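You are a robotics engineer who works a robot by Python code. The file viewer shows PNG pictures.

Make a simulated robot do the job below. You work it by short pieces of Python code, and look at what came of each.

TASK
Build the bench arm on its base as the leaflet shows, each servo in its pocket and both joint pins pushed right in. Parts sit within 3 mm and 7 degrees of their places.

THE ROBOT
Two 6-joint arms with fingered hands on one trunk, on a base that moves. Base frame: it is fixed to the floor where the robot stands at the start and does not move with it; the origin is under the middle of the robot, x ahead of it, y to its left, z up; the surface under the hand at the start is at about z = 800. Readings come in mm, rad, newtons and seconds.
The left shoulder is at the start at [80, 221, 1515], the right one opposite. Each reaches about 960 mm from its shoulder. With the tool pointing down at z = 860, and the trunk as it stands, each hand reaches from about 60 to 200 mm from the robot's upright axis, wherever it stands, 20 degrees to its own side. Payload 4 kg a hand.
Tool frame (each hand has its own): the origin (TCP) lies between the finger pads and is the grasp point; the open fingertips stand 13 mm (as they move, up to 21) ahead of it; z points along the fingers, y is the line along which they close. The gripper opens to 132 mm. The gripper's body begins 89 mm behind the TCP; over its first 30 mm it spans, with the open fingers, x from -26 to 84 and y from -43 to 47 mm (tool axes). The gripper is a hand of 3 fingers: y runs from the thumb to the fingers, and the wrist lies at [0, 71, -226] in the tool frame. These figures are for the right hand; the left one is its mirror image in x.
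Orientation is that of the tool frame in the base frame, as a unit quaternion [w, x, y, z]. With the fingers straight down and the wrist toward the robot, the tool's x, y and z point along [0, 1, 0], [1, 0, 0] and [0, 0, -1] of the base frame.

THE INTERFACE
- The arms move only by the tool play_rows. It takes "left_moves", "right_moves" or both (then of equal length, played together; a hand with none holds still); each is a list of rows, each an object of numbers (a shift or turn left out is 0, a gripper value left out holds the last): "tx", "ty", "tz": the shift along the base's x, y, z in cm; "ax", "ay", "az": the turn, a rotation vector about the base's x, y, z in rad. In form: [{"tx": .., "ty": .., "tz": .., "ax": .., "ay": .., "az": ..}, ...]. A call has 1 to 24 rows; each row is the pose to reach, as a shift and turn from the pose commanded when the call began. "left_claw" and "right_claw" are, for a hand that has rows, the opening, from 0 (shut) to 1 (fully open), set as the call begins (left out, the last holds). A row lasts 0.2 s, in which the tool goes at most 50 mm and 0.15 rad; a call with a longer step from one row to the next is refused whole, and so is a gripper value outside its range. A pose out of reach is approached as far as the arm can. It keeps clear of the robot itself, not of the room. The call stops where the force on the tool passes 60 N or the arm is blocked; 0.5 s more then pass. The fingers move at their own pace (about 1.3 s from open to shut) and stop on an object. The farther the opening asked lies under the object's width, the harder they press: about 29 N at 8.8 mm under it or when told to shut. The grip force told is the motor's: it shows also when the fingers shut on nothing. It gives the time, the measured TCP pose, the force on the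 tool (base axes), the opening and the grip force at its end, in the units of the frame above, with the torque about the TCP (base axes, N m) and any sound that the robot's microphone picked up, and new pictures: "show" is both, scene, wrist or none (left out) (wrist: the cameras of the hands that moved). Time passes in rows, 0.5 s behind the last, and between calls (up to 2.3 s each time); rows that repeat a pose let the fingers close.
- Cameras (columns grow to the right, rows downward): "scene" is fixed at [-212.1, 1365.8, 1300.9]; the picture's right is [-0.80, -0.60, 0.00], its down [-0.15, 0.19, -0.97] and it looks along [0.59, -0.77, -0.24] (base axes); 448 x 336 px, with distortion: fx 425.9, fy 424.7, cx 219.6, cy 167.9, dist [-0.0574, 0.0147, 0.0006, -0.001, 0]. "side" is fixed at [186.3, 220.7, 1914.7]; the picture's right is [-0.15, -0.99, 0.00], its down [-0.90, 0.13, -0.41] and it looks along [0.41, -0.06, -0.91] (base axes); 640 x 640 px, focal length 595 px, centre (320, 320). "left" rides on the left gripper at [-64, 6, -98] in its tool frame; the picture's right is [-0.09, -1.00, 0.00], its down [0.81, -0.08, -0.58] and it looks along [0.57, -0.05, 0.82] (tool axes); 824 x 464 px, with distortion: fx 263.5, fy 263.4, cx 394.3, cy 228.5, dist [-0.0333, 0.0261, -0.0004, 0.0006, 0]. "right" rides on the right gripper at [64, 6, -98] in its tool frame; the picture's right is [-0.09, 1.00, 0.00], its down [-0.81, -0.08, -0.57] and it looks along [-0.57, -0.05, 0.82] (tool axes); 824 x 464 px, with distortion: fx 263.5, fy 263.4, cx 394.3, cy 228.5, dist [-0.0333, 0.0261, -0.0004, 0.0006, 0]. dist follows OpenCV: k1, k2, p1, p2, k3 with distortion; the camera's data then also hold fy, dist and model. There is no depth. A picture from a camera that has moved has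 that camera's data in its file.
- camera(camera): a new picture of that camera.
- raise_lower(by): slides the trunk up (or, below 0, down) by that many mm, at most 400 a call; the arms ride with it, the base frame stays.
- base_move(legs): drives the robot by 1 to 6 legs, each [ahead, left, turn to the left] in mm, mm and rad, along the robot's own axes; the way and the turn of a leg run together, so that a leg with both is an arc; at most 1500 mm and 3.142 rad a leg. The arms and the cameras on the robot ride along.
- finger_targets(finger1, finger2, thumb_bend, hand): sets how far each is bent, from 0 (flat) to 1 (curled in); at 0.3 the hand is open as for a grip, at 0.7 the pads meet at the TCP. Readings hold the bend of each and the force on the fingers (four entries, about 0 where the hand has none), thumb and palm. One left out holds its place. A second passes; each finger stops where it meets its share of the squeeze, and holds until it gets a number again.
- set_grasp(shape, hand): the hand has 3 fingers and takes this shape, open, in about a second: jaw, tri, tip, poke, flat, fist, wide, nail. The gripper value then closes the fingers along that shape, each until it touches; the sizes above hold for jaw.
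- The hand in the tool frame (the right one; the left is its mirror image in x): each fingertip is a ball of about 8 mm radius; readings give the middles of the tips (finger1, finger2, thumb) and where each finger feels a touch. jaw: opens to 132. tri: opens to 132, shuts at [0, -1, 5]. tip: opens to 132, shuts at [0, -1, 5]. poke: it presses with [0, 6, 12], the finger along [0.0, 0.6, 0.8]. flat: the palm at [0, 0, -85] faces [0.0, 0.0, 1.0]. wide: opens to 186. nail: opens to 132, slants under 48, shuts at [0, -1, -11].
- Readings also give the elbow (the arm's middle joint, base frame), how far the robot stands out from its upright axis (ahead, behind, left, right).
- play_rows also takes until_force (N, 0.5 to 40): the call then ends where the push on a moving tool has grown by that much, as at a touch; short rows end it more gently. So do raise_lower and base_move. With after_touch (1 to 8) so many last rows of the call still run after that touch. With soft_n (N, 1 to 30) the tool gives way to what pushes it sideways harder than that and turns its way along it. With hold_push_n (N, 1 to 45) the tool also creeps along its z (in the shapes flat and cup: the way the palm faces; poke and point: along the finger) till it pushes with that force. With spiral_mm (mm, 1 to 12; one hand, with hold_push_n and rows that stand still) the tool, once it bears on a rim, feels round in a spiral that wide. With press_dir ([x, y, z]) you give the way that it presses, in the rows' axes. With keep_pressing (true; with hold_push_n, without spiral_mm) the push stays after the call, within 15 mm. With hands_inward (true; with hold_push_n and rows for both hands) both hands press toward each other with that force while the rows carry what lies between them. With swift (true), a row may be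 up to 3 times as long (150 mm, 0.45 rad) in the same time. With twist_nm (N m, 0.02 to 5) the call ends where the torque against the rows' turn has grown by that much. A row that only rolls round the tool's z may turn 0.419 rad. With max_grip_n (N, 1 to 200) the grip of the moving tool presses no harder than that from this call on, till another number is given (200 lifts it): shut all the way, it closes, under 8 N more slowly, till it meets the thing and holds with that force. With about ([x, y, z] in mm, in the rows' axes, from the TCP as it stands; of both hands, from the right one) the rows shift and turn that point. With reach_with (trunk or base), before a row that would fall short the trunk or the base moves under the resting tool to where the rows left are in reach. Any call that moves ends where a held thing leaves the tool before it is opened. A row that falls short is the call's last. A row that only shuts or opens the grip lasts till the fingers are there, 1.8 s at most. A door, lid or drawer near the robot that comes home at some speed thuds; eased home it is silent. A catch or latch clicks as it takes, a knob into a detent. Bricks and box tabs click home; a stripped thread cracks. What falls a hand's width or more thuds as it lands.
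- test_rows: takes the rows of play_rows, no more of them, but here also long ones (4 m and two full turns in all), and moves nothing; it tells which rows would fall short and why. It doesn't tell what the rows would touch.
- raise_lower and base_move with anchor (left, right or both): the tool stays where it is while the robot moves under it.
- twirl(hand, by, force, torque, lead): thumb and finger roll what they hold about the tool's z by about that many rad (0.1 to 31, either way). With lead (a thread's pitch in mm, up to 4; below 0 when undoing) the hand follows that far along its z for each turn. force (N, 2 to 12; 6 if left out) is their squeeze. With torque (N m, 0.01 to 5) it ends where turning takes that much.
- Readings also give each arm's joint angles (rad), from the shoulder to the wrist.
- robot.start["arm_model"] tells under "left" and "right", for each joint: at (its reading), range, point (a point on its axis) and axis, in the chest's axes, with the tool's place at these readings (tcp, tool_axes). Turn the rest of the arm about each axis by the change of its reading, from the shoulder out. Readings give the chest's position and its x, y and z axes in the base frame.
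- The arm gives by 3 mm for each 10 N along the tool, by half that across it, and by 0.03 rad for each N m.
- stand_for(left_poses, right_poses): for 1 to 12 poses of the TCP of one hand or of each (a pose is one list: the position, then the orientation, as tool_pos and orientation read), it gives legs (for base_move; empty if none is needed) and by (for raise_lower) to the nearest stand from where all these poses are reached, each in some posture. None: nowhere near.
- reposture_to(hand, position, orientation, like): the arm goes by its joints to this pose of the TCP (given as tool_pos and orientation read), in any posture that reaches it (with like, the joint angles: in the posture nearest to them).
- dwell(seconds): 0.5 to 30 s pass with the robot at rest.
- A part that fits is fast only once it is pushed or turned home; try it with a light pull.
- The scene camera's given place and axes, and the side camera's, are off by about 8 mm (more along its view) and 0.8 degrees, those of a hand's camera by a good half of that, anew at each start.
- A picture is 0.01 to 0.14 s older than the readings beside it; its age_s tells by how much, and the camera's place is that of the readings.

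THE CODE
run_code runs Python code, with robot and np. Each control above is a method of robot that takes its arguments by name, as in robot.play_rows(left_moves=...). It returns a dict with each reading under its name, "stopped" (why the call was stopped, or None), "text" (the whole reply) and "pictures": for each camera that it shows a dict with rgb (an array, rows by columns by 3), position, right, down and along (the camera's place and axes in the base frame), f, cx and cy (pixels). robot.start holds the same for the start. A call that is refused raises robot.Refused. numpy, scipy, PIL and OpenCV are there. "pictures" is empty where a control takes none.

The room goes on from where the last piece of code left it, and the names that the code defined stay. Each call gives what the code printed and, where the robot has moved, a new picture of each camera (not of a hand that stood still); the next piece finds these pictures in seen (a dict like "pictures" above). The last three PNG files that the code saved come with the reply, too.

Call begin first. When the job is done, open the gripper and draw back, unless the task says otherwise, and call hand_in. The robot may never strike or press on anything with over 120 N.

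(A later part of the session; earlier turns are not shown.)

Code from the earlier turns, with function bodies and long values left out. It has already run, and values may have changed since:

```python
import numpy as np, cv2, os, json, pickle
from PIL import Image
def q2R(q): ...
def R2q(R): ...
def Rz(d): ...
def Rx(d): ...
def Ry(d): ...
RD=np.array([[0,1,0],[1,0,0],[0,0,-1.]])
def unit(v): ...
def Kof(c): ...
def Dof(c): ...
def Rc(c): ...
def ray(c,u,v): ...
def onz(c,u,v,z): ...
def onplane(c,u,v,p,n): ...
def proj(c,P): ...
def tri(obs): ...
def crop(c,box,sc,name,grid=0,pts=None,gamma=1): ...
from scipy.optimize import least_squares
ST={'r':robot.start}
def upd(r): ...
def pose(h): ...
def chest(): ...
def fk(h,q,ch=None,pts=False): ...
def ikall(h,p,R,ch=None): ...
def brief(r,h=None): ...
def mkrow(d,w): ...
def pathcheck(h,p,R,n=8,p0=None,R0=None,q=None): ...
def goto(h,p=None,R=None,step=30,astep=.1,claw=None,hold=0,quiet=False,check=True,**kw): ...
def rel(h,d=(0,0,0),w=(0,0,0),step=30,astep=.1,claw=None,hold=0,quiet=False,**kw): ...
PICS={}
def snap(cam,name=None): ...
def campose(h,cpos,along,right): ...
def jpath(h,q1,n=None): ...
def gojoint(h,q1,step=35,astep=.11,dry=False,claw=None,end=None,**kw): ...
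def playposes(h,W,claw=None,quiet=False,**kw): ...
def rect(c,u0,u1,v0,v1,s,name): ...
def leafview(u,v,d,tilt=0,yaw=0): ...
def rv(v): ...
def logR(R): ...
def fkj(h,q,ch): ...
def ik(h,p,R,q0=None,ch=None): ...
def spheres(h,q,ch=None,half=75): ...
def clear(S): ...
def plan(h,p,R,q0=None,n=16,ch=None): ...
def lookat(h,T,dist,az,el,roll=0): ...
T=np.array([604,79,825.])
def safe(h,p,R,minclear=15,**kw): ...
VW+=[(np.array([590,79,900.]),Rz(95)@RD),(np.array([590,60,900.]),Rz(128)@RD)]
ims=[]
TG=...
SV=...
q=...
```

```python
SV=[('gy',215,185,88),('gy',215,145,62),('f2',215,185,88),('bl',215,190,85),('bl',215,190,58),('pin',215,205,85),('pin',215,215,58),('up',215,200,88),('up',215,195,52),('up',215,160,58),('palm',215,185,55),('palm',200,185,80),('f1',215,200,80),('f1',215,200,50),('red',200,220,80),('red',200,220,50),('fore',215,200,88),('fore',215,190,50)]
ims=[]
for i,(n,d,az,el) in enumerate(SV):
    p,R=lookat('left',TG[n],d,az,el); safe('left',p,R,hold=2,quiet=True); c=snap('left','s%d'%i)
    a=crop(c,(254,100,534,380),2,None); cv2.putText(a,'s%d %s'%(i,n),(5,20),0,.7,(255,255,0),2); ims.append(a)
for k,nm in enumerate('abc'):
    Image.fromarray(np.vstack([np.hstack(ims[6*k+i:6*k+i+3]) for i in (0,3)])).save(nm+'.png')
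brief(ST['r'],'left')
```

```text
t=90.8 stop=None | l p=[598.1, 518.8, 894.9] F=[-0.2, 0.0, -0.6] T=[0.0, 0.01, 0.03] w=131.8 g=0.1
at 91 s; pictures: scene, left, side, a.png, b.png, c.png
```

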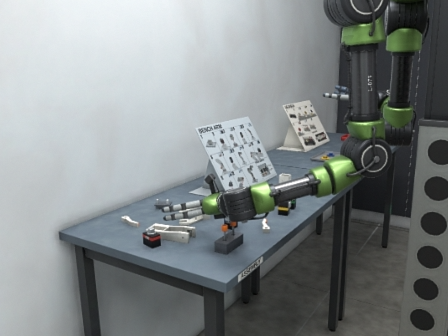

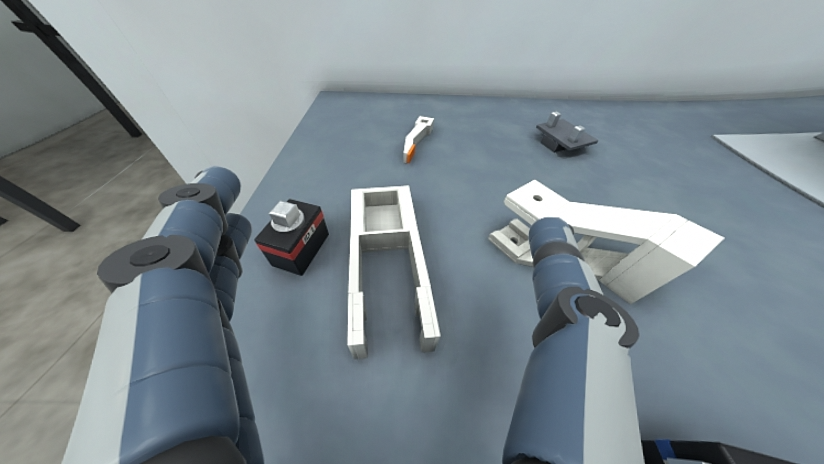

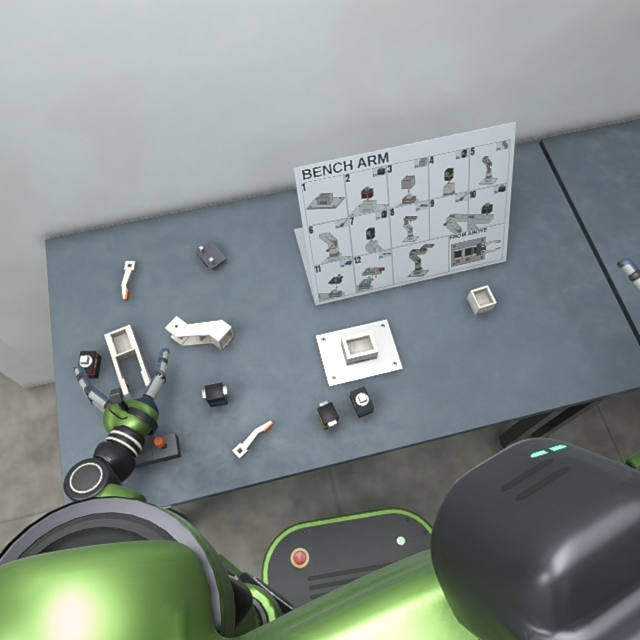

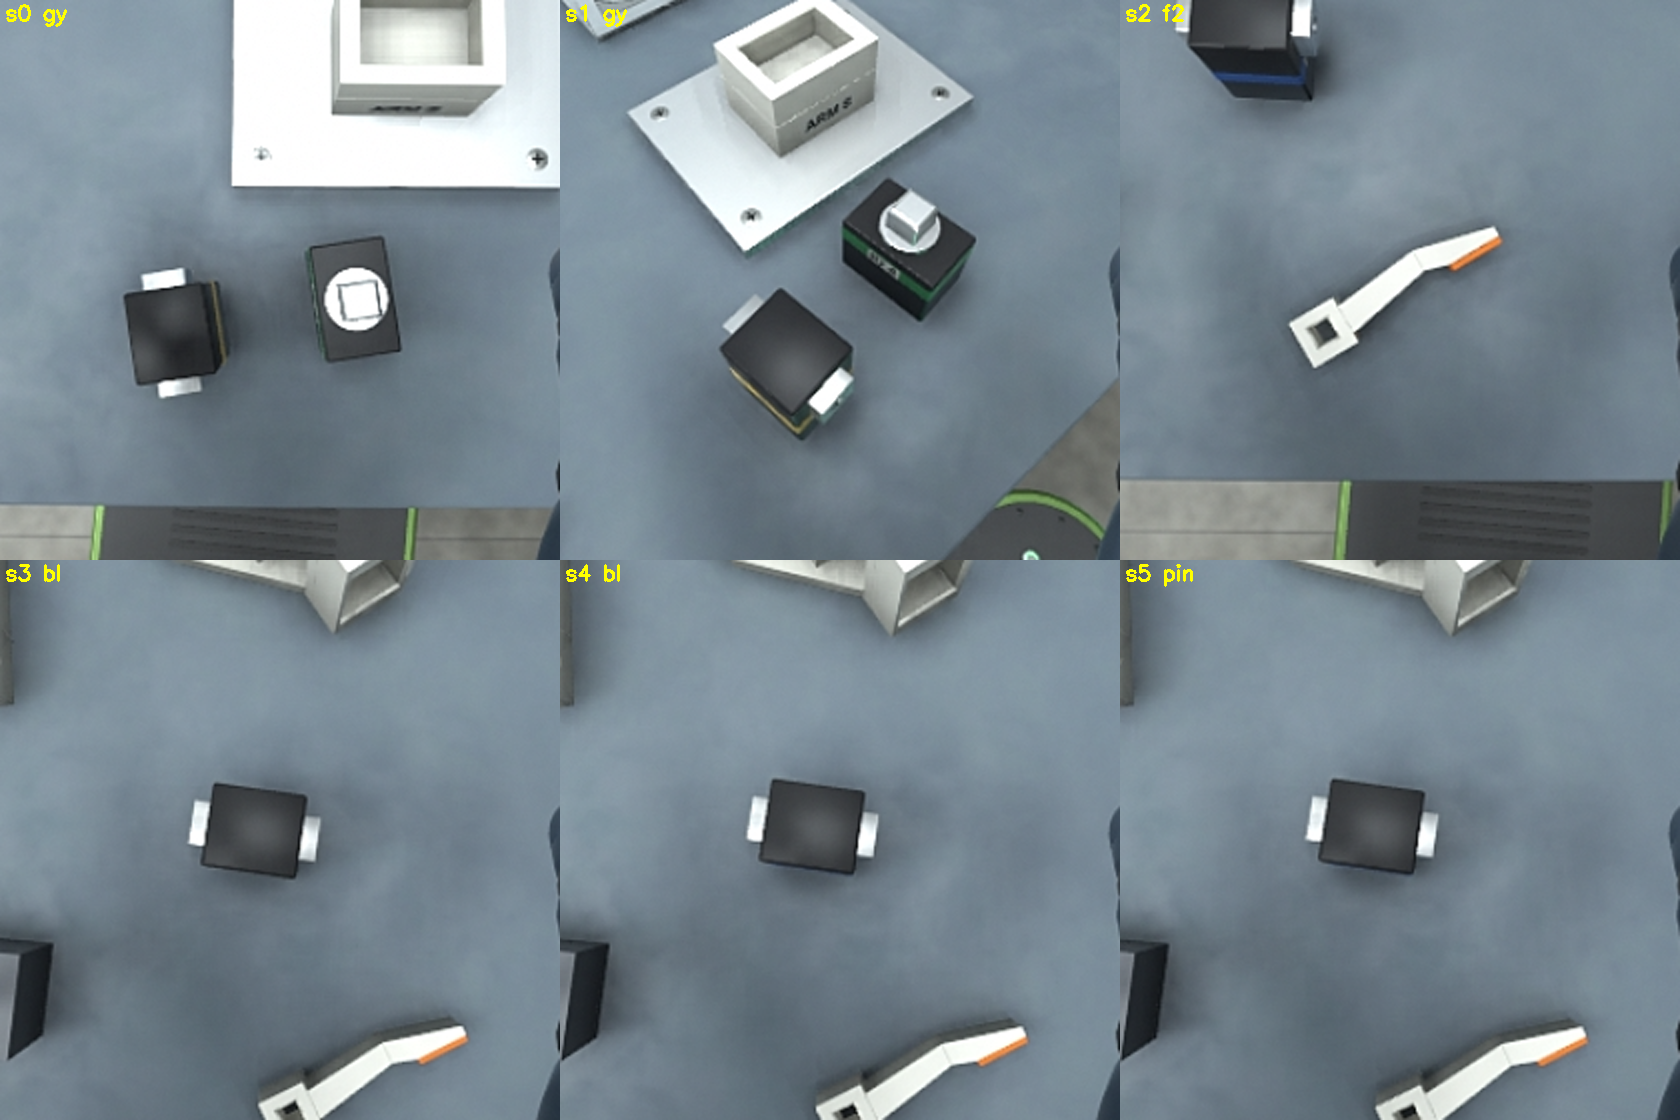

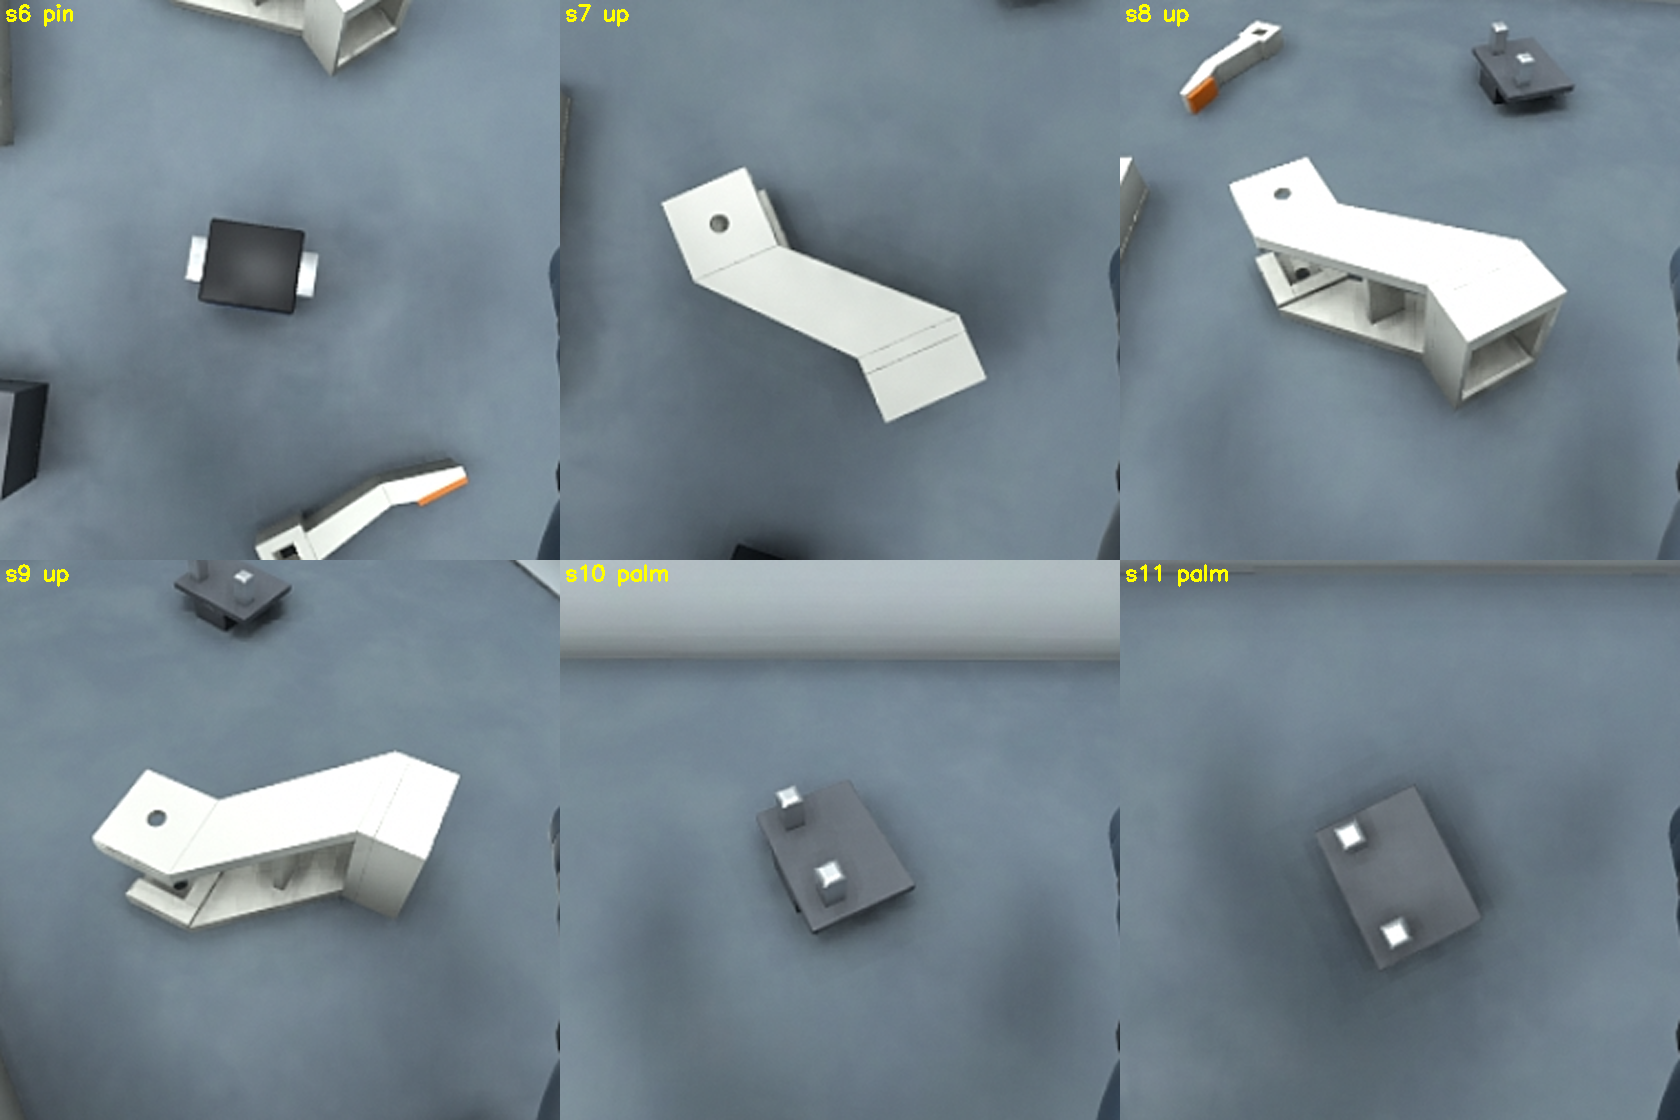

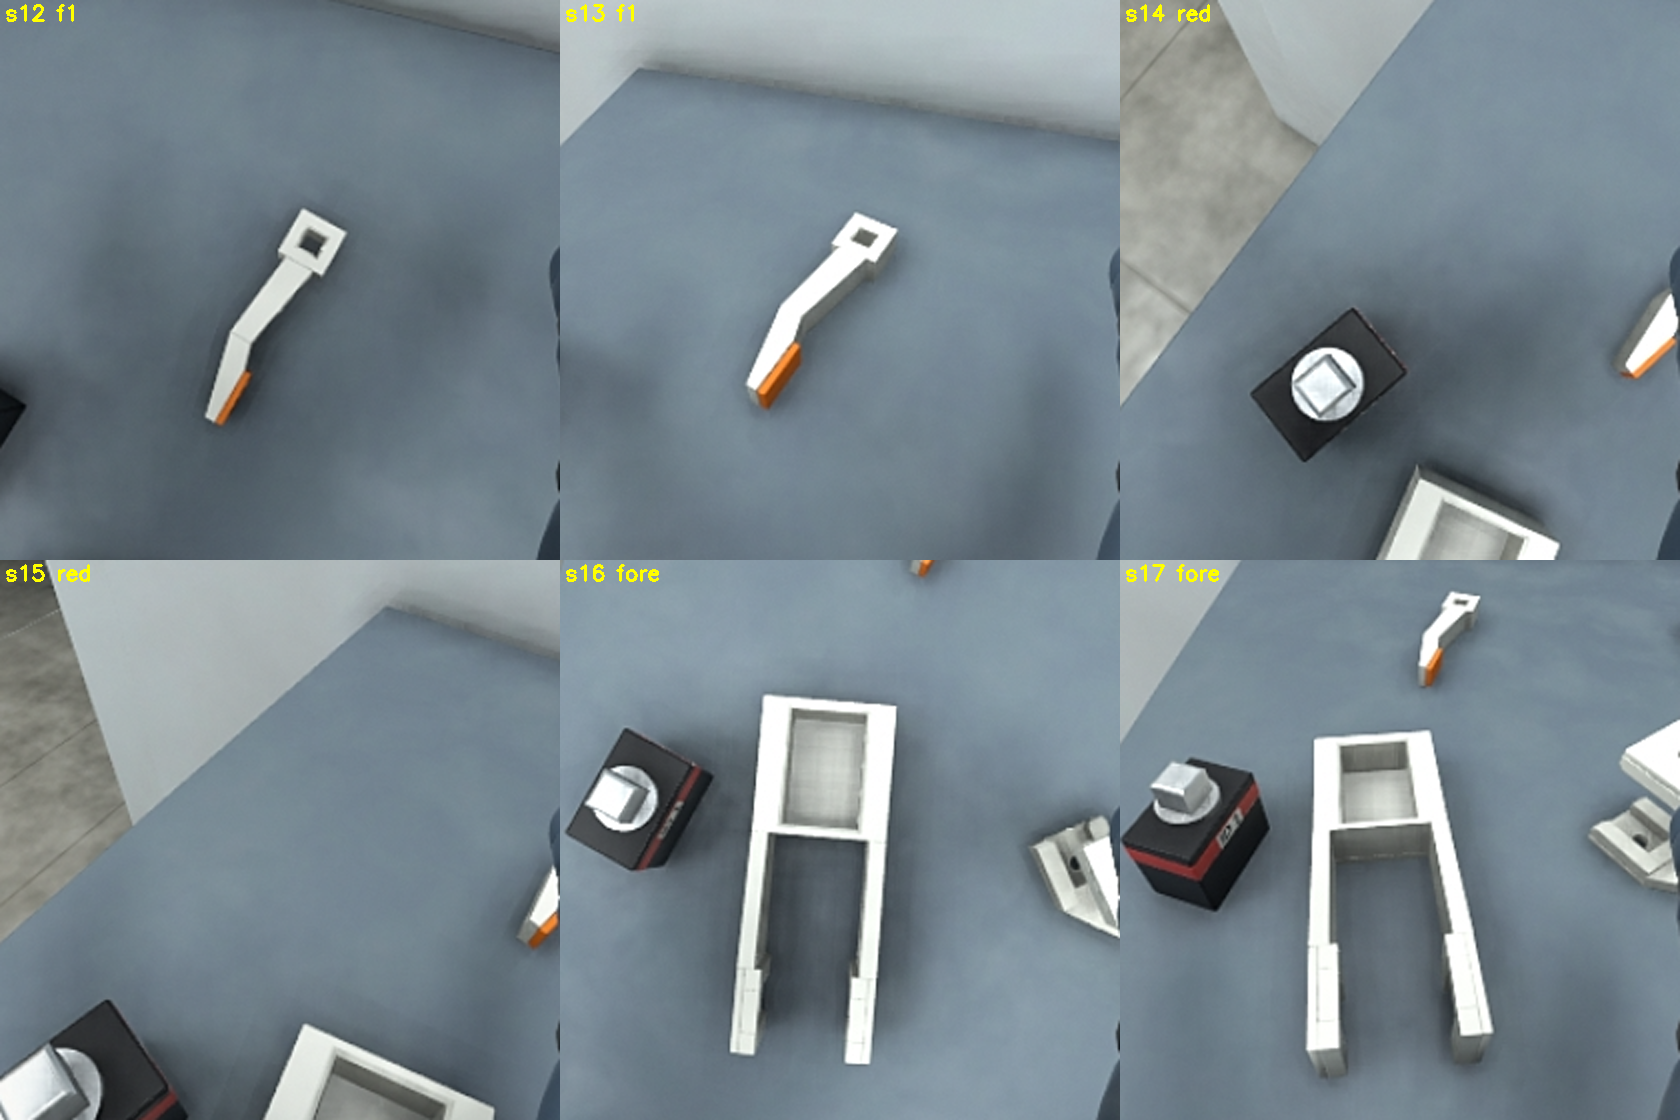

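```python
for i,(n,d,az,el) in enumerate(SV):
    c=PICS['s%d'%i]; p,R=lookat('left',TG[n],d,az,el)
    print(i,n,c['tp'],c['tp']-p,round(np.degrees(np.linalg.norm(logR(c['tR']@R.T))),1),'red0 px',proj(c,[748,631,830])[0])
print(onz(seen['side'],88,361,830),onz(PICS['side1'],76,318,830))
print(ST['r']['text'])
print(sorted(os.listdir('pics'))[-12:])
ims=[]
for i in (7,8,9,10,11,12,13,14,15,16):
    c=PICS['s%d'%i]; a=crop(c,(0,0,824,464),1,None,pts=proj(c,[[748,631,830],[660,600,830]])); cv2.putText(a,'s%d'%i,(5,20),0,.7,(255,255,0),2); ims.append(a)
Image.fromarray(np.vstack([np.hstack(ims[i:i+2]) for i in (0,2,4)])).save('a.png')
Image.fromarray(np.vstack([np.hstack(ims[i:i+2]) for i in (6,8)])).save('b.png')
```

```text
0 gy [491.9 127.8 924.8] [0.93 1.03 1.55] 0.3 red0 px [-673.28 -435.5 ]
1 gy [454.9 150.6 913.9] [ 0.3  -0.59  0.22] 0.3 red0 px [-2660.74   586.19]
2 f2 [456.3 307.8 902. ] [-1.67  0.03 -2.25] 0.4 red0 px [-149.36 -355.31]
3 bl [536.9 359.3 918.4] [0.89 1.33 0.24] 0.4 red0 px [105.06 -79.34]
4 bl [534.5 357.5 916.5] [41.92  7.19 10.99] 25.5 red0 px [118.12 -66.81]
5 pin [534.6 357.4 916.2] [  74.93 -129.6   -21.96] 15.2 red0 px [117.4  -67.02]
6 pin [534.5 357.4 916.3] [ 110.38 -103.78   -9.21] 35.7 red0 px [117.35 -67.18]
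7 up [681.  384.7 919.1] [-0.26  0.64  0.85] 0.3 red0 px [136.12  43.01]
8 up [624.  368.6 901.4] [-1.23 -0.37  1.41] 0.4 red0 px [194.42 134.  ]
9 up [636.6 400.7 904.4] [ 2.51  0.38 -1.11] 0.3 red0 px [ 41.19 247.44]
10 palm [810.2 347.7 891.6] [-3.33 -1.39 -1.26] 0.2 red0 px [-289.69  377.78]
11 palm [857.2 353.6 894.1] [1.26 0.8  1.46] 0.2 red0 px [-144.08  401.93]
12 f1 [828.8 530.  903. ] [ 1.4   1.62 -0.41] 0.4 red0 px [218.65 299.87]
13 f1 [782.4 509.9 884. ] [-0.85 -2.41  0.05] 0.2 red0 px [196.49 268.33]
14 red [741.7 623.7 903.8] [0.68 0.27 1.16] 0.3 red0 px [393.1  226.91]
15 red [709.5 598.5 884.5] [-0.91  0.75 -1.96] 0.2 red0 px [393.78 219.42]
16 fore [658.1 530.7 914.1] [-0.16 -0.36  0.85] 0.4 red0 px [314.38  77.5 ]
17 fore [598.1 518.8 894.9] [-0.23 -1.52  1.95] 0.4 red0 px [314.44 143.86]
[651.46 606.42 830.  ] [747.93 631.2  830.  ]
time: 90.8
left_tool_pos: [598.1, 518.8, 894.9]
left_orientation: [0.604, -0.032, 0.792, 0.084]
left_wrist_force: [-0.2, 0.0, -0.6]
left_mean force: [-0.15, -0.28, 0.05]
left_wrist_torque: [0.0, 0.01, 0.03]
left_gripper_width: 131.8
left_gripper_force: 0.1
left_shape: jaw
left_bend: [0.3, 0.3, 0.3]
left_finger forces: [0.0, 0.0, 0.0, 0.0, 0.0, 0.0]
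left_fingertips: [[-12.0, 73.9, 5.0], [12.1, 73.4, 5.2], [0.3, -74.7, 4.0]]
left_joint angles: [0.803, -0.23, 0.0, 1.58, 1.358, -1.304, -0.066]
left_elbow: [146.3, 317.0, 1071.1]
right_tool_pos: [530.5, -346.0, 1179.9]
right_orientation: [-0.006, 0.643, 0.063, 0.763]
right_wrist_force: [0.6, 0.1, 0.3]
right_mean force: [-0.07, -0.32, 0.26]
right_wrist_torque: [0.01, 0.01, 0.0]
right_gripper_width: 131.8
right_gripper_force: 0.0
right_shape: jaw
right_bend: [0.3, 0.3, 0.3]
right_finger forces: [0.0, 0.0, 0.1, 0.1, 0.0, 0.0]
right_fingertips: [[11.9, 74.2, 5.2], [-12.5, 74.1, 5.5], [-0.4, -74.9, 5.1]]
right_joint angles: [1.206, 0.007, 0.0, 1.906, 1.798, -1.955, 0.223]
right_elbow: [193.7, -124.5, 1065.0]
left joints allow a turn about the tool's z of: [3.84, -1.745]
trunk travel left (down, up): [-697.0, 143.0]
robot x, y, heading: [99.6, 135.8, 0.005]
stands out: [526.0, 290.0, 474.0, 634.0]
chest position: [100.7, 130.6, 1445.5]
chest axes: [[1.0, -0.0001, -0.001], [0.0001, 1.0, 0.0004], [0.001, -0.0004, 1.0]]
['086_left.json', '086_left.png', '088_left.json', '088_left.png', '089_left.json', '089_left.png', '089_right.json', '089_right.png', '089_scene.json', '089_scene.png', '089_side.json', '089_side.png']
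at 91 s; pictures: a.png, b.png
```

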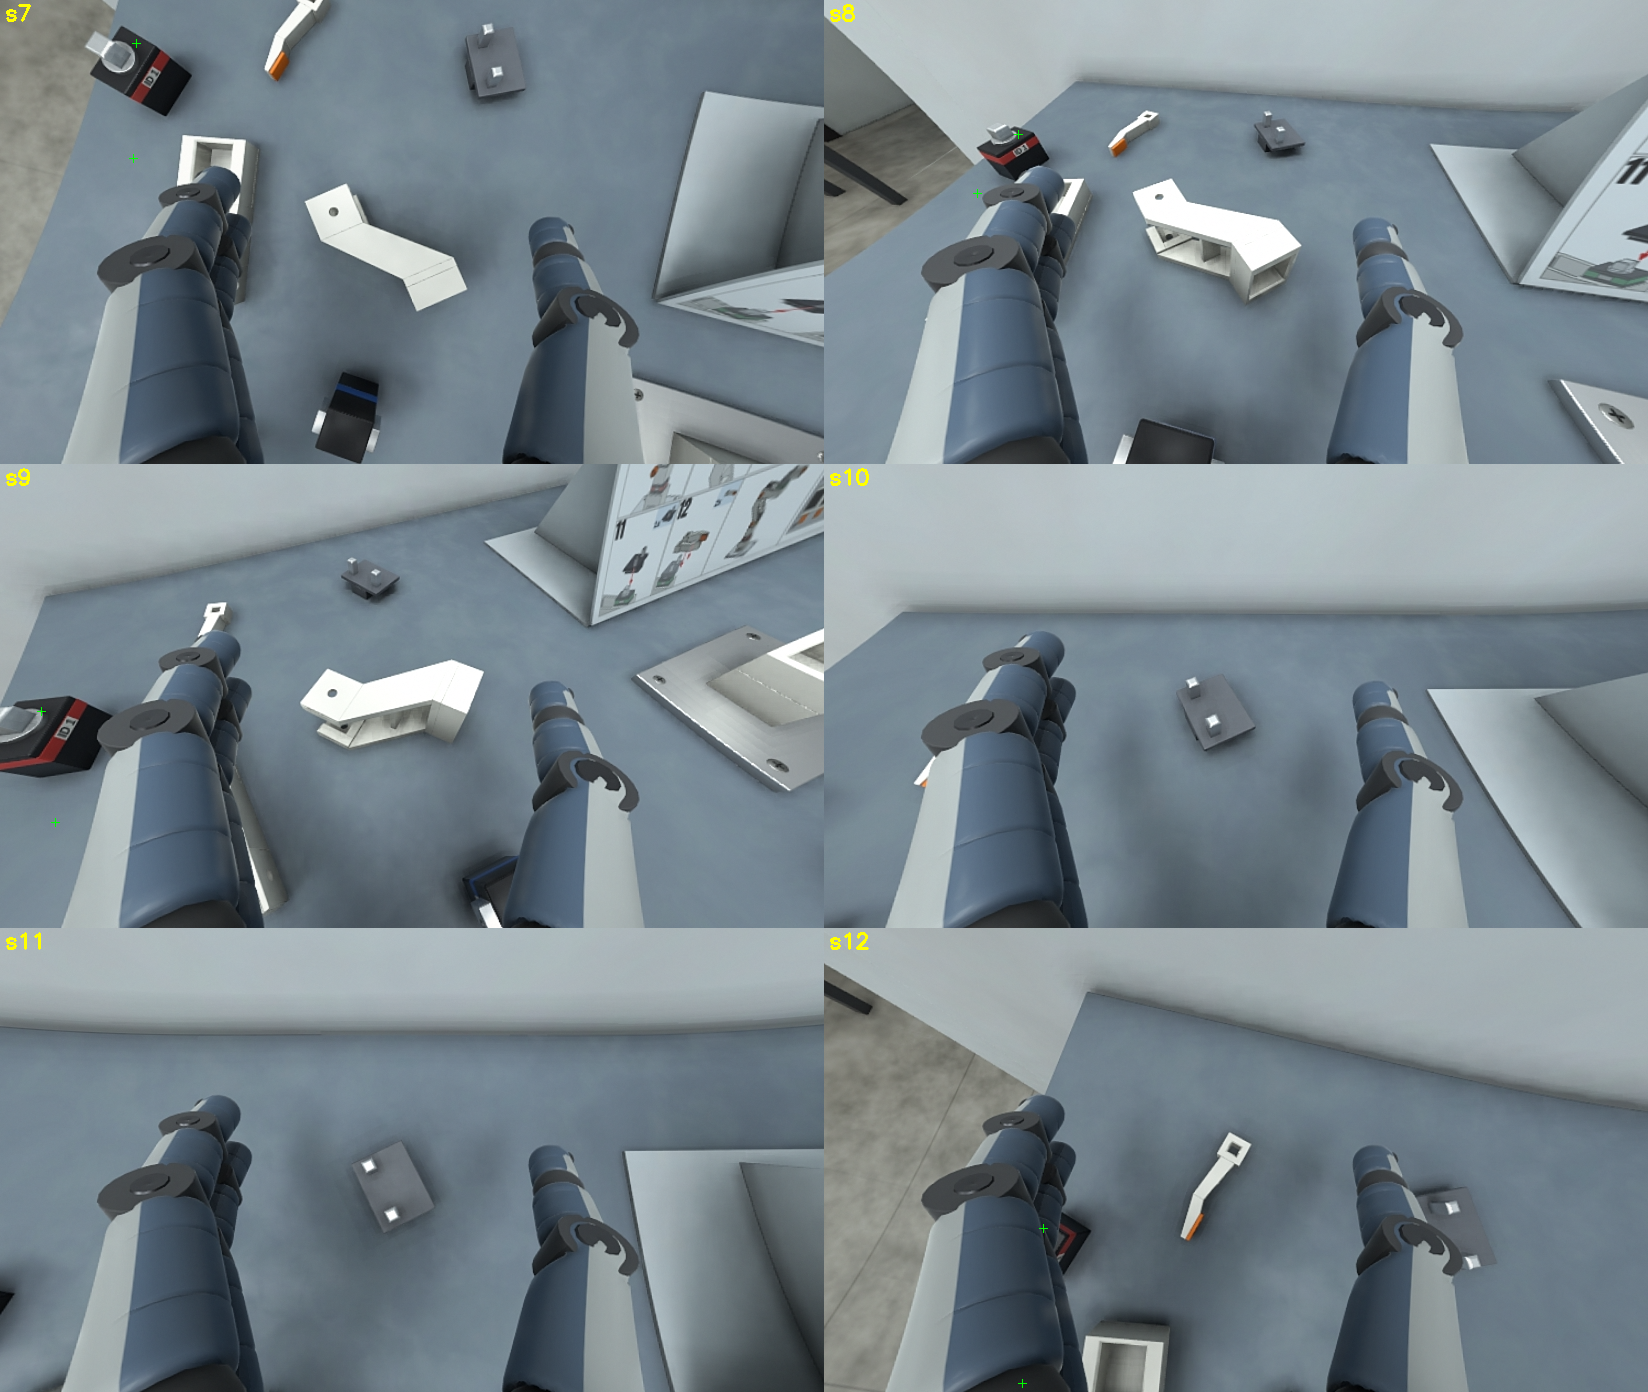

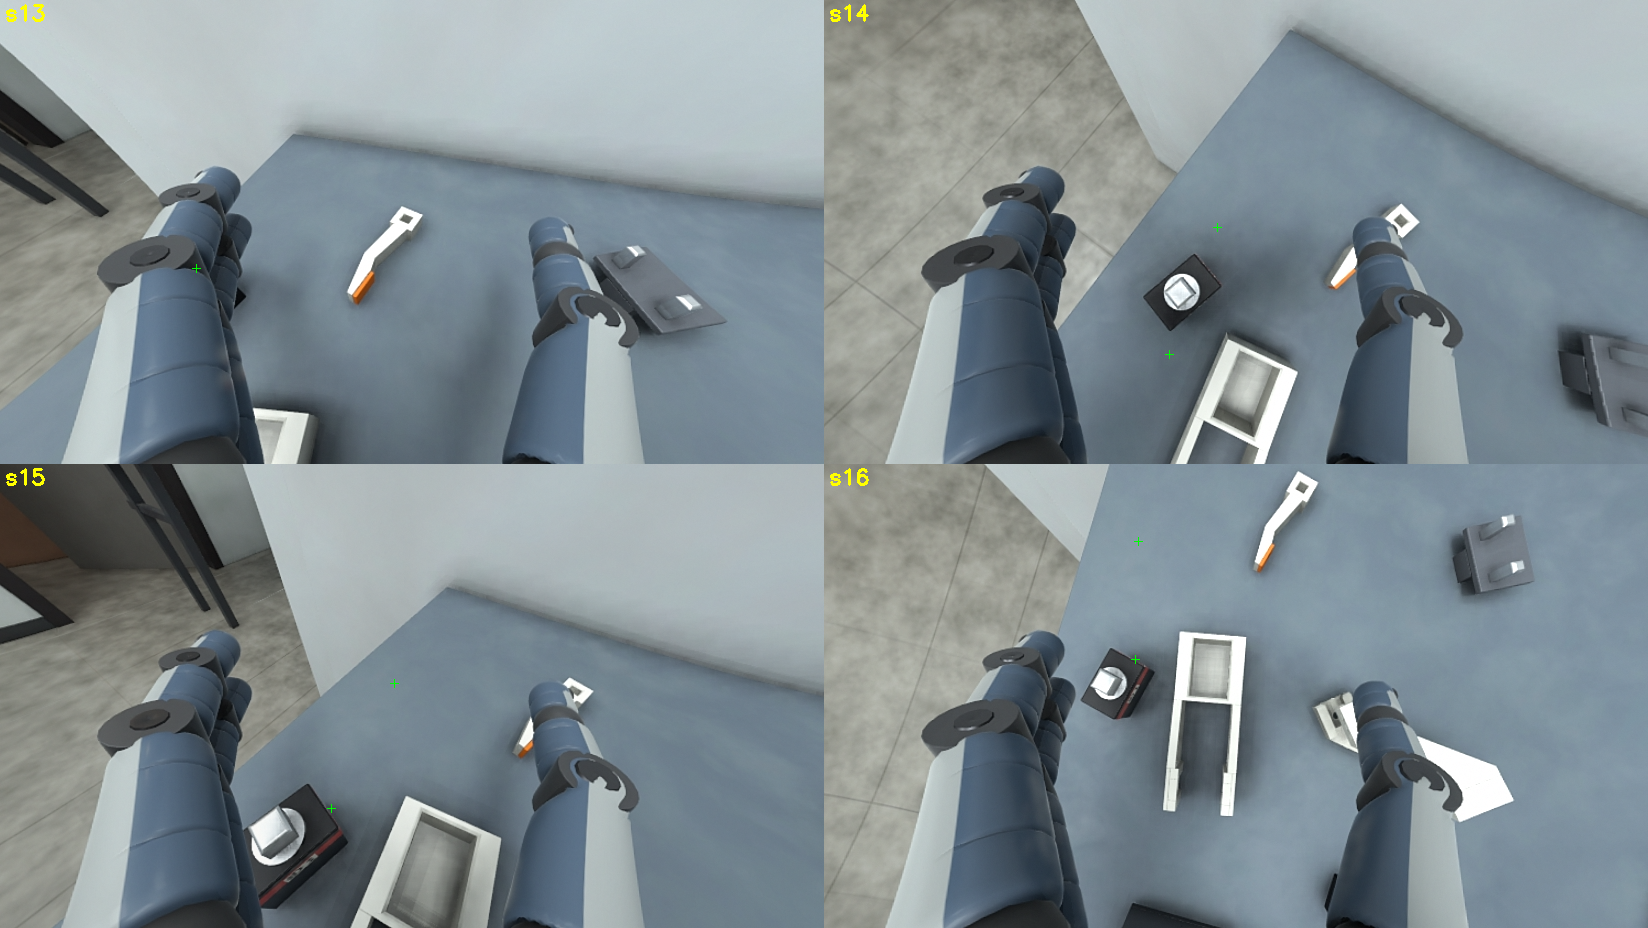

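```python
fitlib=r'''
from scipy.ndimage import map_coordinates, gaussian_filter
class Mod:
    def __init__(s): s.E=[]; s.T=[]
    def prism(s,poly,z0,z1,axis='z',edges='all',solid=True):
        """poly in the two other axes (convex for solid)"""
        def P(a,b,c): return {'z':(a,b,c),'y':(a,c,b),'x':(c,a,b)}[axis]
        lo=[P(a,b,z0) for a,b in poly]; hi=[P(a,b,z1) for a,b in poly]; n=len(poly)
        for i in range(n):
            j=(i+1)%n
            if edges=='all' or 't' in edges: s.E.append((hi[i],hi[j]))
            if edges=='all' or 'b' in edges: s.E.append((lo[i],lo[j]))
            if edges=='all' or 'v' in edges: s.E.append((lo[i],hi[i]))
            if solid: s.T+= [(lo[i],lo[j],hi[j]),(lo[i],hi[j],hi[i])]
        if solid:
            for i in range(1,n-1): s.T+=[(lo[0],lo[i],lo[i+1]),(hi[0],hi[i],hi[i+1])]
        return s
    def box(s,x0,x1,y0,y1,z0,z1,edges='all',solid=True):
        return s.prism([(x0,y0),(x1,y0),(x1,y1),(x0,y1)],z0,z1,'z',edges,solid)
    def cbox(s,lx,ly,z0,z1,edges='all',solid=True,cx=0,cy=0):
        return s.box(cx-lx/2,cx+lx/2,cy-ly/2,cy+ly/2,z0,z1,edges,solid)
    def line(s,a,b): s.E.append((tuple(a),tuple(b))); return s
    def circle(s,c,r,axis='z',n=12):
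        k=r*(2/(1+np.cos(np.pi/n)))
        pts=[]
        for i in range(n):
            a,b=k*np.cos(2*np.pi*i/n),k*np.sin(2*np.pi*i/n)
            pts.append(np.array(c)+np.array({'z':(a,b,0),'y':(a,0,b),'x':(0,a,b)}[axis]))
        for i in range(n): s.line(pts[i],pts[(i+1)%n])
        return s
    def add(s,m,p=(0,0,0),R=np.eye(3),edges=True):
        E,T=m.arr()
        if edges: s.E+=list(E@R.T+np.array(p))
        if len(T): s.T+=list(T@R.T+np.array(p))
        return s
    def arr(s): return np.array(s.E,float).reshape(-1,2,3),np.array(s.T,float).reshape(-1,3,3)
def occluded(o,P,T,eps=.4):
    if len(T)==0: return np.zeros(len(P),bool)
    D=P-o; L=np.linalg.norm(D,axis=1); D=D/L[:,None]
    e1=T[:,1]-T[:,0];e2=T[:,2]-T[:,0];s=o-T[:,0];qv=np.cross(s,e1)
    h=np.cross(D[:,None,:],e2[None]);a=np.einsum('ijk,jk->ij',h,e1);a[np.abs(a)<1e-9]=1e-9
    u=np.einsum('ijk,jk->ij',h,s)/a;v=(D@qv.T)/a;t=np.einsum('jk,jk->j',e2,qv)[None]/a
    return ((u>=-1e-6)&(v>=-1e-6)&(u+v<=1+1e-6)&(t>0)&(t<L[:,None]-eps)).any(1)
def pj(c,o,R,P):
    X=(P-o)@R; z=np.maximum(X[:,2],1e-3); x=X[:,0]/z;y=X[:,1]/z;r2=x*x+y*y;k=Dof(c)
    f=1+k[0]*r2+k[1]*r2*r2
    xd=x*f+2*k[2]*x*y+k[3]*(r2+2*x*x);yd=y*f+k[2]*(r2+2*y*y)+2*k[3]*x*y
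    return np.c_[c['f']*xd+c['cx'],c.get('fy',c['f'])*yd+c['cy']]
CAL={'left':np.zeros(6),'right':np.zeros(6),'side':np.zeros(6),'scene':np.zeros(6)}
def campos(c,cal=None,d=None):
    cal=CAL[c['cam']] if cal is None else cal
    if '_R' not in c: c['_R']=Rc(c)
    R=c['_R']; o=np.array(c['position'],float)+R@cal[:3]; R=R@rv(np.radians(cal[3:]))
    d=c.get('d') if d is None else d
    if d is not None: o=o+d[:3]; R=rv(np.radians(d[3:]))@R
    return o,R
def cc(c):
    o,R=campos(c); n={k:v for k,v in c.items() if k not in('_R','d')}; n.update(position=o,right=R[:,0],down=R[:,1],along=R[:,2]); return n
OPENMASK={'left':[[(215,162),(244,180),(243,212),(256,222),(246,265),(243,330),(268,464),(58,464),(100,310),(93,265),(158,225),(155,190)],[(525,222),(548,212),(580,225),(590,280),(642,318),(640,370),(650,464),(498,464),(520,370),(530,330),(527,265)]],
 'right':[[(216,222),(245,207),(268,225),(265,330),(297,440),(297,464),(155,464),(158,310),(190,280)],[(543,175),(570,160),(628,185),(640,225),(686,255),(685,330),(712,464),(515,464),(545,330),(531,220),(548,205)]]}
def getmask(c):
    m=np.zeros(c['rgb'].shape[:2],np.uint8)
    polys=c.get('mask')
    if polys is None:
        polys=OPENMASK.get(c['cam'],[]) if c.get('tips') is not None and c['tips'][0][1]>70 else []
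    for p in polys: cv2.fillPoly(m,[np.array(p,np.int32)],1)
    return m
def samples(c,o,R,E,T,spacing=3.):
    a=pj(c,o,R,E[:,0]);b=pj(c,o,R,E[:,1]);L=np.linalg.norm(b-a,axis=1)
    I=[];S=[]
    front=(((E[:,0]-o)@R)[:,2]>15)&(((E[:,1]-o)@R)[:,2]>15)
    for i in np.where(front&(L<900)&(L>1.5))[0]:
        n=max(1,int(L[i]/spacing)); m=min(.3,1.5/L[i])
        I+=[i]*n;S+=list(m+(1-2*m)*(np.arange(n)+.5)/n)
    I=np.array(I,int);S=np.array(S)
    if len(I)==0: return I,S
    P=E[I,0]+(E[I,1]-E[I,0])*S[:,None]; uv=pj(c,o,R,P);H,W=c['rgb'].shape[:2]
    ok=(uv[:,0]>4)&(uv[:,0]<W-5)&(uv[:,1]>4)&(uv[:,1]<H-5)
    I,S,P,uv=I[ok],S[ok],P[ok],uv[ok]
    ok=(getmask(c)[uv[:,1].round().astype(int),uv[:,0].round().astype(int)]==0)&~occluded(o,P,T)
    return I[ok],S[ok]
def search(c,o,R,E,I,S,rng,thr=4.):
    P=E[I,0]+(E[I,1]-E[I,0])*S[:,None]; D=E[I,1]-E[I,0]; D=D/np.linalg.norm(D,axis=1)[:,None]
    uv=pj(c,o,R,P); t=pj(c,o,R,P+D*.1)-uv; t/=np.linalg.norm(t,axis=1)[:,None]+1e-12; n=np.c_[-t[:,1],t[:,0]]
    if '_g' not in c: c['_g']=[gaussian_filter(c['rgb'][...,k].astype(np.float32),.6) for k in range(3)]
    s=np.arange(-rng-1,rng+1.01,.25); G=0
    for k in range(3):
        v=0
        for dt in(-1,0,1):
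            Q=uv[:,None]+n[:,None]*s[None,:,None]+t[:,None]*dt
            v=v+map_coordinates(c['_g'][k],[Q[...,1],Q[...,0]],order=1,mode='nearest')/3
        G=G+(v[:,4:]-v[:,:-4])**2
    G=np.sqrt(G/3); s=s[2:-2]
    pk=np.zeros_like(G,bool);pk[:,1:-1]=(G[:,1:-1]>=G[:,:-2])&(G[:,1:-1]>G[:,2:])
    sc=np.where(pk&(G>thr),np.sqrt(G)*np.exp(-.5*(s/(rng*.8))**2),0); j=sc.argmax(1); ok=sc.max(1)>0
    j=np.clip(j,2,len(s)-3); ar=np.arange(len(j))
    g0,g1,g2=G[ar,j-2],G[ar,j],G[ar,j+2]; off=np.clip(.5*(g0-g2)/np.minimum(g0-2*g1+g2,-1e-6),-1,1)*.5
    return uv+n*(s[j]+off)[:,None],n,ok,np.minimum(1,g1/15)
def fit(build,par,free,pics,rngs=(5,3,2,1.5),cal=None,jit=None,prior={},spacing=3.,verbose=True,fs=.35):
    """build(par)->Mod in world; free: list of keys; cal: camera name to calibrate; jit=(mm,deg) prior for per-picture pose"""
    par=dict(par); nf=len(free); p0=dict(par)
    x=np.r_[[par[k] for k in free],CAL[cal] if cal else [],np.concatenate([c.get('d',np.zeros(6)) for c in pics]) if jit else []]
    nc=6 if cal else 0
    def un(x):
        p=dict(par);p.update(zip(free,x[:nf]))
        cams=[campos(c,x[nf:nf+6] if cal and c['cam']==cal else None,x[nf+nc+6*i:nf+nc+6*i+6] if jit else None) for i,c in enumerate(pics)]
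        return p,cams
    for rng in rngs:
        p,cams=un(x);E,T=build(p).arr();O=[]
        for c,(o,R) in zip(pics,cams):
            I,S=samples(c,o,R,E,T,spacing)
            if len(I)==0: O.append(None);continue
            q,n,ok,w=search(c,o,R,E,I,S,rng,c.get('thr',4.));O.append((I[ok],S[ok],q[ok],n[ok],w[ok]))
        def res(x,raw=False):
            p,cams=un(x);E=np.array(build(p).E,float);r=[]
            for c,(o,R),ob in zip(pics,cams,O):
                if ob is None: r.append(np.zeros(0));continue
                I,S,q,n,w=ob;e=((pj(c,o,R,E[I,0]+(E[I,1]-E[I,0])*S[:,None])-q)*n).sum(1)
                r.append(e if raw else np.sign(e)*np.sqrt(np.log1p((e/max(fs,rng/5))**2))*w*.5)
            if raw: return r
            if cal: r.append(x[nf:nf+6]/np.array([5,5,5,.6,.6,.6]))
            if jit: r.append(x[nf+nc:]/np.tile([jit[0]]*3+[jit[1]]*3,len(pics)))
            r.append(np.array([(p[k]-(v[0] if isinstance(v,tuple) else p0[k]))/(v[1] if isinstance(v,tuple) else v) for k,v in prior.items()]))
            r.append((x[:nf]-np.array([p0[k] for k in free]))/30.)
            return np.concatenate(r)
        s=least_squares(res,x,diff_step=None,x_scale='jac',max_nfev=12);x=s.x
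    p,cams=un(x);cov=np.linalg.pinv(s.jac.T@s.jac);sd=np.sqrt(np.diag(cov))
    if verbose:
        print(' '.join('%s=%.2f(%.2f)'%(k,p[k],sd[i]) for i,k in enumerate(free)))
        print('  n,med|e|:',[(len(e),round(float(np.median(np.abs(e))),2) if len(e) else 0) for e in res(x,True)])
        if cal: print('  cal',x[nf:nf+6],sd[nf:nf+6])
    if cal: CAL[cal]=x[nf:nf+6].copy()
    if jit:
        for i,c in enumerate(pics): c['d']=x[nf+nc+6*i:nf+nc+6*i+6].copy()
    return {k:float(v) for k,v in p.items()}
def overlay(c,m,name=None,size=600,box=None,margin=15,gamma=1,color=(255,0,255)):
    o,R=campos(c);E,T=m.arr();I,S=samples(c,o,R,E,T,1.2)
    uv=pj(c,o,R,E[I,0]+(E[I,1]-E[I,0])*S[:,None]) if len(I) else np.array([[400.,230]])
    H,W=c['rgb'].shape[:2]
    if box is None:
        lo=uv.min(0)-margin;hi=uv.max(0)+margin;w=int(min(max(hi-lo),H));ct=(lo+hi)/2
        x0=int(np.clip(ct[0]-w/2,0,W-w));y0=int(np.clip(ct[1]-w/2,0,H-w));box=(x0,y0,x0+w,y0+w)
    sc=size/(box[3]-box[1]);a=crop(c,box,sc,None,gamma=gamma)
    for u,v in uv: cv2.circle(a,(int((u-box[0]+.5)*sc),int((v-box[1]+.5)*sc)),1 if sc>2.5 else 0,color,-1)
    cv2.putText(a,str(tuple(box))+' x%.2f'%sc,(4,14),0,.45,(255,255,0),1)
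    if name: Image.fromarray(a).save(name)
    return a
def montage(ims,name,cols=3):
    h=max(a.shape[0] for a in ims);w=max(a.shape[1] for a in ims);rows=(len(ims)+cols-1)//cols
    M=np.zeros((rows*h,min(cols,len(ims))*w,3),np.uint8)
    for i,a in enumerate(ims): M[i//cols*h:i//cols*h+a.shape[0],i%cols*w:i%cols*w+a.shape[1]]=a
    Image.fromarray(M).save(name)
def place(m,p):
    return Mod().add(m,(p['x'],p['y'],p['z']),Rz(p['yaw'])@Ry(p.get('ry',0))@Rx(p.get('rx',0)))
'''
open('h6.py','w').write(fitlib); exec(fitlib)
ob={'b0':[(332,213),(451,212),(461,299),(320,299)],'b1':[(299,224),(455,205),(501,312),(292,349)],'b2':[(305,193),(471,192),(473,315),(303,315)],'b3':[(287,275),(413,177),(504,245),(379,386)],'b4':[(276,64),(513,90),(470,228),(297,215)],'b5':[None,(497,143),(402,238),(238,134)]}
for k in range(4): print(tri([(PICS[n],*v[k]) for n,v in ob.items() if v[k]]))
for k,uvs in enumerate([[(344,225),(343,288),(428,225),(428,288)]]):
    pass
print(tri([(PICS['b2'],345,225),(PICS['b4'],337,142),(PICS['b3'],347,244)]))
print(tri([(PICS['b2'],428,288),(PICS['b4'],432,221),(PICS['b3'],452,233)]))
```

```text
(array([631.47, 161.3 , 807.7 ]), [array([-1.5, -0.4]), array([0.7, 0.1]), array([-1. , -1.5]), array([ 4.3, -0.1]), array([-1. , -0.7])])
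(array([645.1 ,  11.56, 806.83]), [array([-1.5,  0.2]), array([ 3., -1.]), array([ 0.5, -2.1]), array([ 3.4, -1.3]), array([-1.9, -2.9]), array([-4.5, -1.6])])
(array([536.24,   2.63, 807.76]), [array([-0.8, -1.1]), array([ 4.8, -0.3]), array([-0.2, -2. ]), array([ 4.2, -0.9]), array([-1.6, -2.4]), array([-3.5, -1.4])])
(array([523.15, 151.45, 808.65]), [array([-1.4, -0.8]), array([0.7, 0.5]), array([ 0.5, -1.2]), array([ 5.8, -1.4]), array([-0.8, -2.2]), array([-3.7, -0.3])])
(array([603.82, 115.1 , 848.29]), [array([-1.9, -1. ]), array([-1.8, -1.5]), array([ 4.1, -0.5])])
(array([563.26,  50.63, 849.43]), [array([-1.7, -1.3]), array([-4. , -3.3]), array([ 6.5, -2.7])])
at 91 s; pictures: none, as the robot has not moved
```

```python
def pocket(m,lx,ly,px,py,z0,z1,depth,cx=0,cy=0,edges='all'):
    m.cbox(lx,ly,z0,z1,edges=edges,solid=False,cx=cx,cy=cy)
    m.cbox(px,py,z1-depth,z1,edges='t',solid=False,cx=cx,cy=cy)
    m.box(cx-lx/2,cx-px/2,cy-ly/2,cy+ly/2,z0,z1,edges='');m.box(cx+px/2,cx+lx/2,cy-ly/2,cy+ly/2,z0,z1,edges='')
    m.box(cx-lx/2,cx+lx/2,cy-ly/2,cy-py/2,z0,z1,edges='');m.box(cx-lx/2,cx+lx/2,cy+py/2,cy+ly/2,z0,z1,edges='')
    m.cbox(lx,ly,z0,z1-depth,edges='',cx=cx,cy=cy)
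    return m
def m_base(p):
    m=Mod().cbox(p['L'],p['W'],-8,0,edges='t')
    pocket(m,p['lx'],p['ly'],p['px'],p['py'],0,p['h'],p['dep'])
    if p.get('floor'): m.cbox(p['px'],p['py'],0,p['h']-p['dep'],edges='t',solid=False)
    return m
B=dict(x=584,y=82,z=808,yaw=-84.8,L=150,W=110,lx=60,ly=45,px=46,py=31,h=41,dep=20)
bp=[PICS[n] for n in('b0','b1','b2','b3','b4','b5','s0','s1')]
# coarse hand-eye from the clicked corners first
def r0(x):
    p=dict(B,x=x[6],y=x[7],z=x[8],yaw=x[9],L=x[10],W=x[11]);R=Rz(p['yaw'])
    C=np.array([[-1,1,0],[1,1,0],[1,-1,0],[-1,-1,0]])*[p['L']/2,p['W']/2,0]@R.T+x[6:9];r=[x[:6]/np.array([5,5,5,.6,.6,.6])]
    for n,v in ob.items():
        o,Rr=campos(PICS[n],x[:6])
        for k in range(4):
            if v[k]: r.append(pj(PICS[n],o,Rr,C[k:k+1])[0]-v[k])
    return np.concatenate(r)
s=least_squares(r0,[0,0,0,0,0,0,584,82,808,-84.8,150,110]);print(s.x,np.std(s.fun[6:]))
CAL['left']=s.x[:6].copy();B.update(zip(['x','y','z','yaw','L','W'],s.x[6:]))
B=fit(lambda p:place(m_base(p),p),B,['x','y','z','yaw','L','W','lx','ly','px','py','h'],bp,rngs=(4,3,2,1.5),cal='left',jit=(.7,.12))
for c in bp: print(c['d'])
montage([overlay(c,place(m_base(B),B),size=500) for c in bp[:6]],'a.png')
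```

```text
[  1.79  -3.16   0.79   0.35  -0.44  -0.75 587.72  82.24 809.85 -84.38 147.74 107.61] 0.8226230270711953
x=588.02(0.48) y=82.11(0.91) z=809.74(0.88) yaw=-85.06(0.11) L=148.53(0.70) W=108.67(0.51) lx=61.69(0.30) ly=45.14(0.23) px=46.05(0.24) py=30.19(0.17) h=39.15(0.22)
  n,med|e|: [(259, 0.13), (374, 0.2), (351, 0.16), (421, 0.09), (428, 0.15), (457, 0.11), (399, 0.16), (286, 0.14)]
  cal [ 0.25 -3.53  0.    0.15 -0.   -0.07] [0.87 0.47 1.11 0.06 0.06 0.11]
[ 0.82  0.68 -0.19  0.05  0.02  0.05]
[-0.26 -0.99  0.69 -0.04  0.   -0.08]
[ 0.66 -0.37  0.04  0.12 -0.12 -0.  ]
[-0.44 -0.32 -0.72 -0.11  0.05  0.01]
[ 0.56  0.34  0.36  0.01 -0.03 -0.01]
[-0.89  0.4  -0.04 -0.03 -0.01 -0.04]
[-0.41 -0.16  0.75 -0.01  0.11 -0.  ]
[-0.03  0.41 -0.89  0.02  0.04  0.02]
at 91 s; pictures: a.png
```

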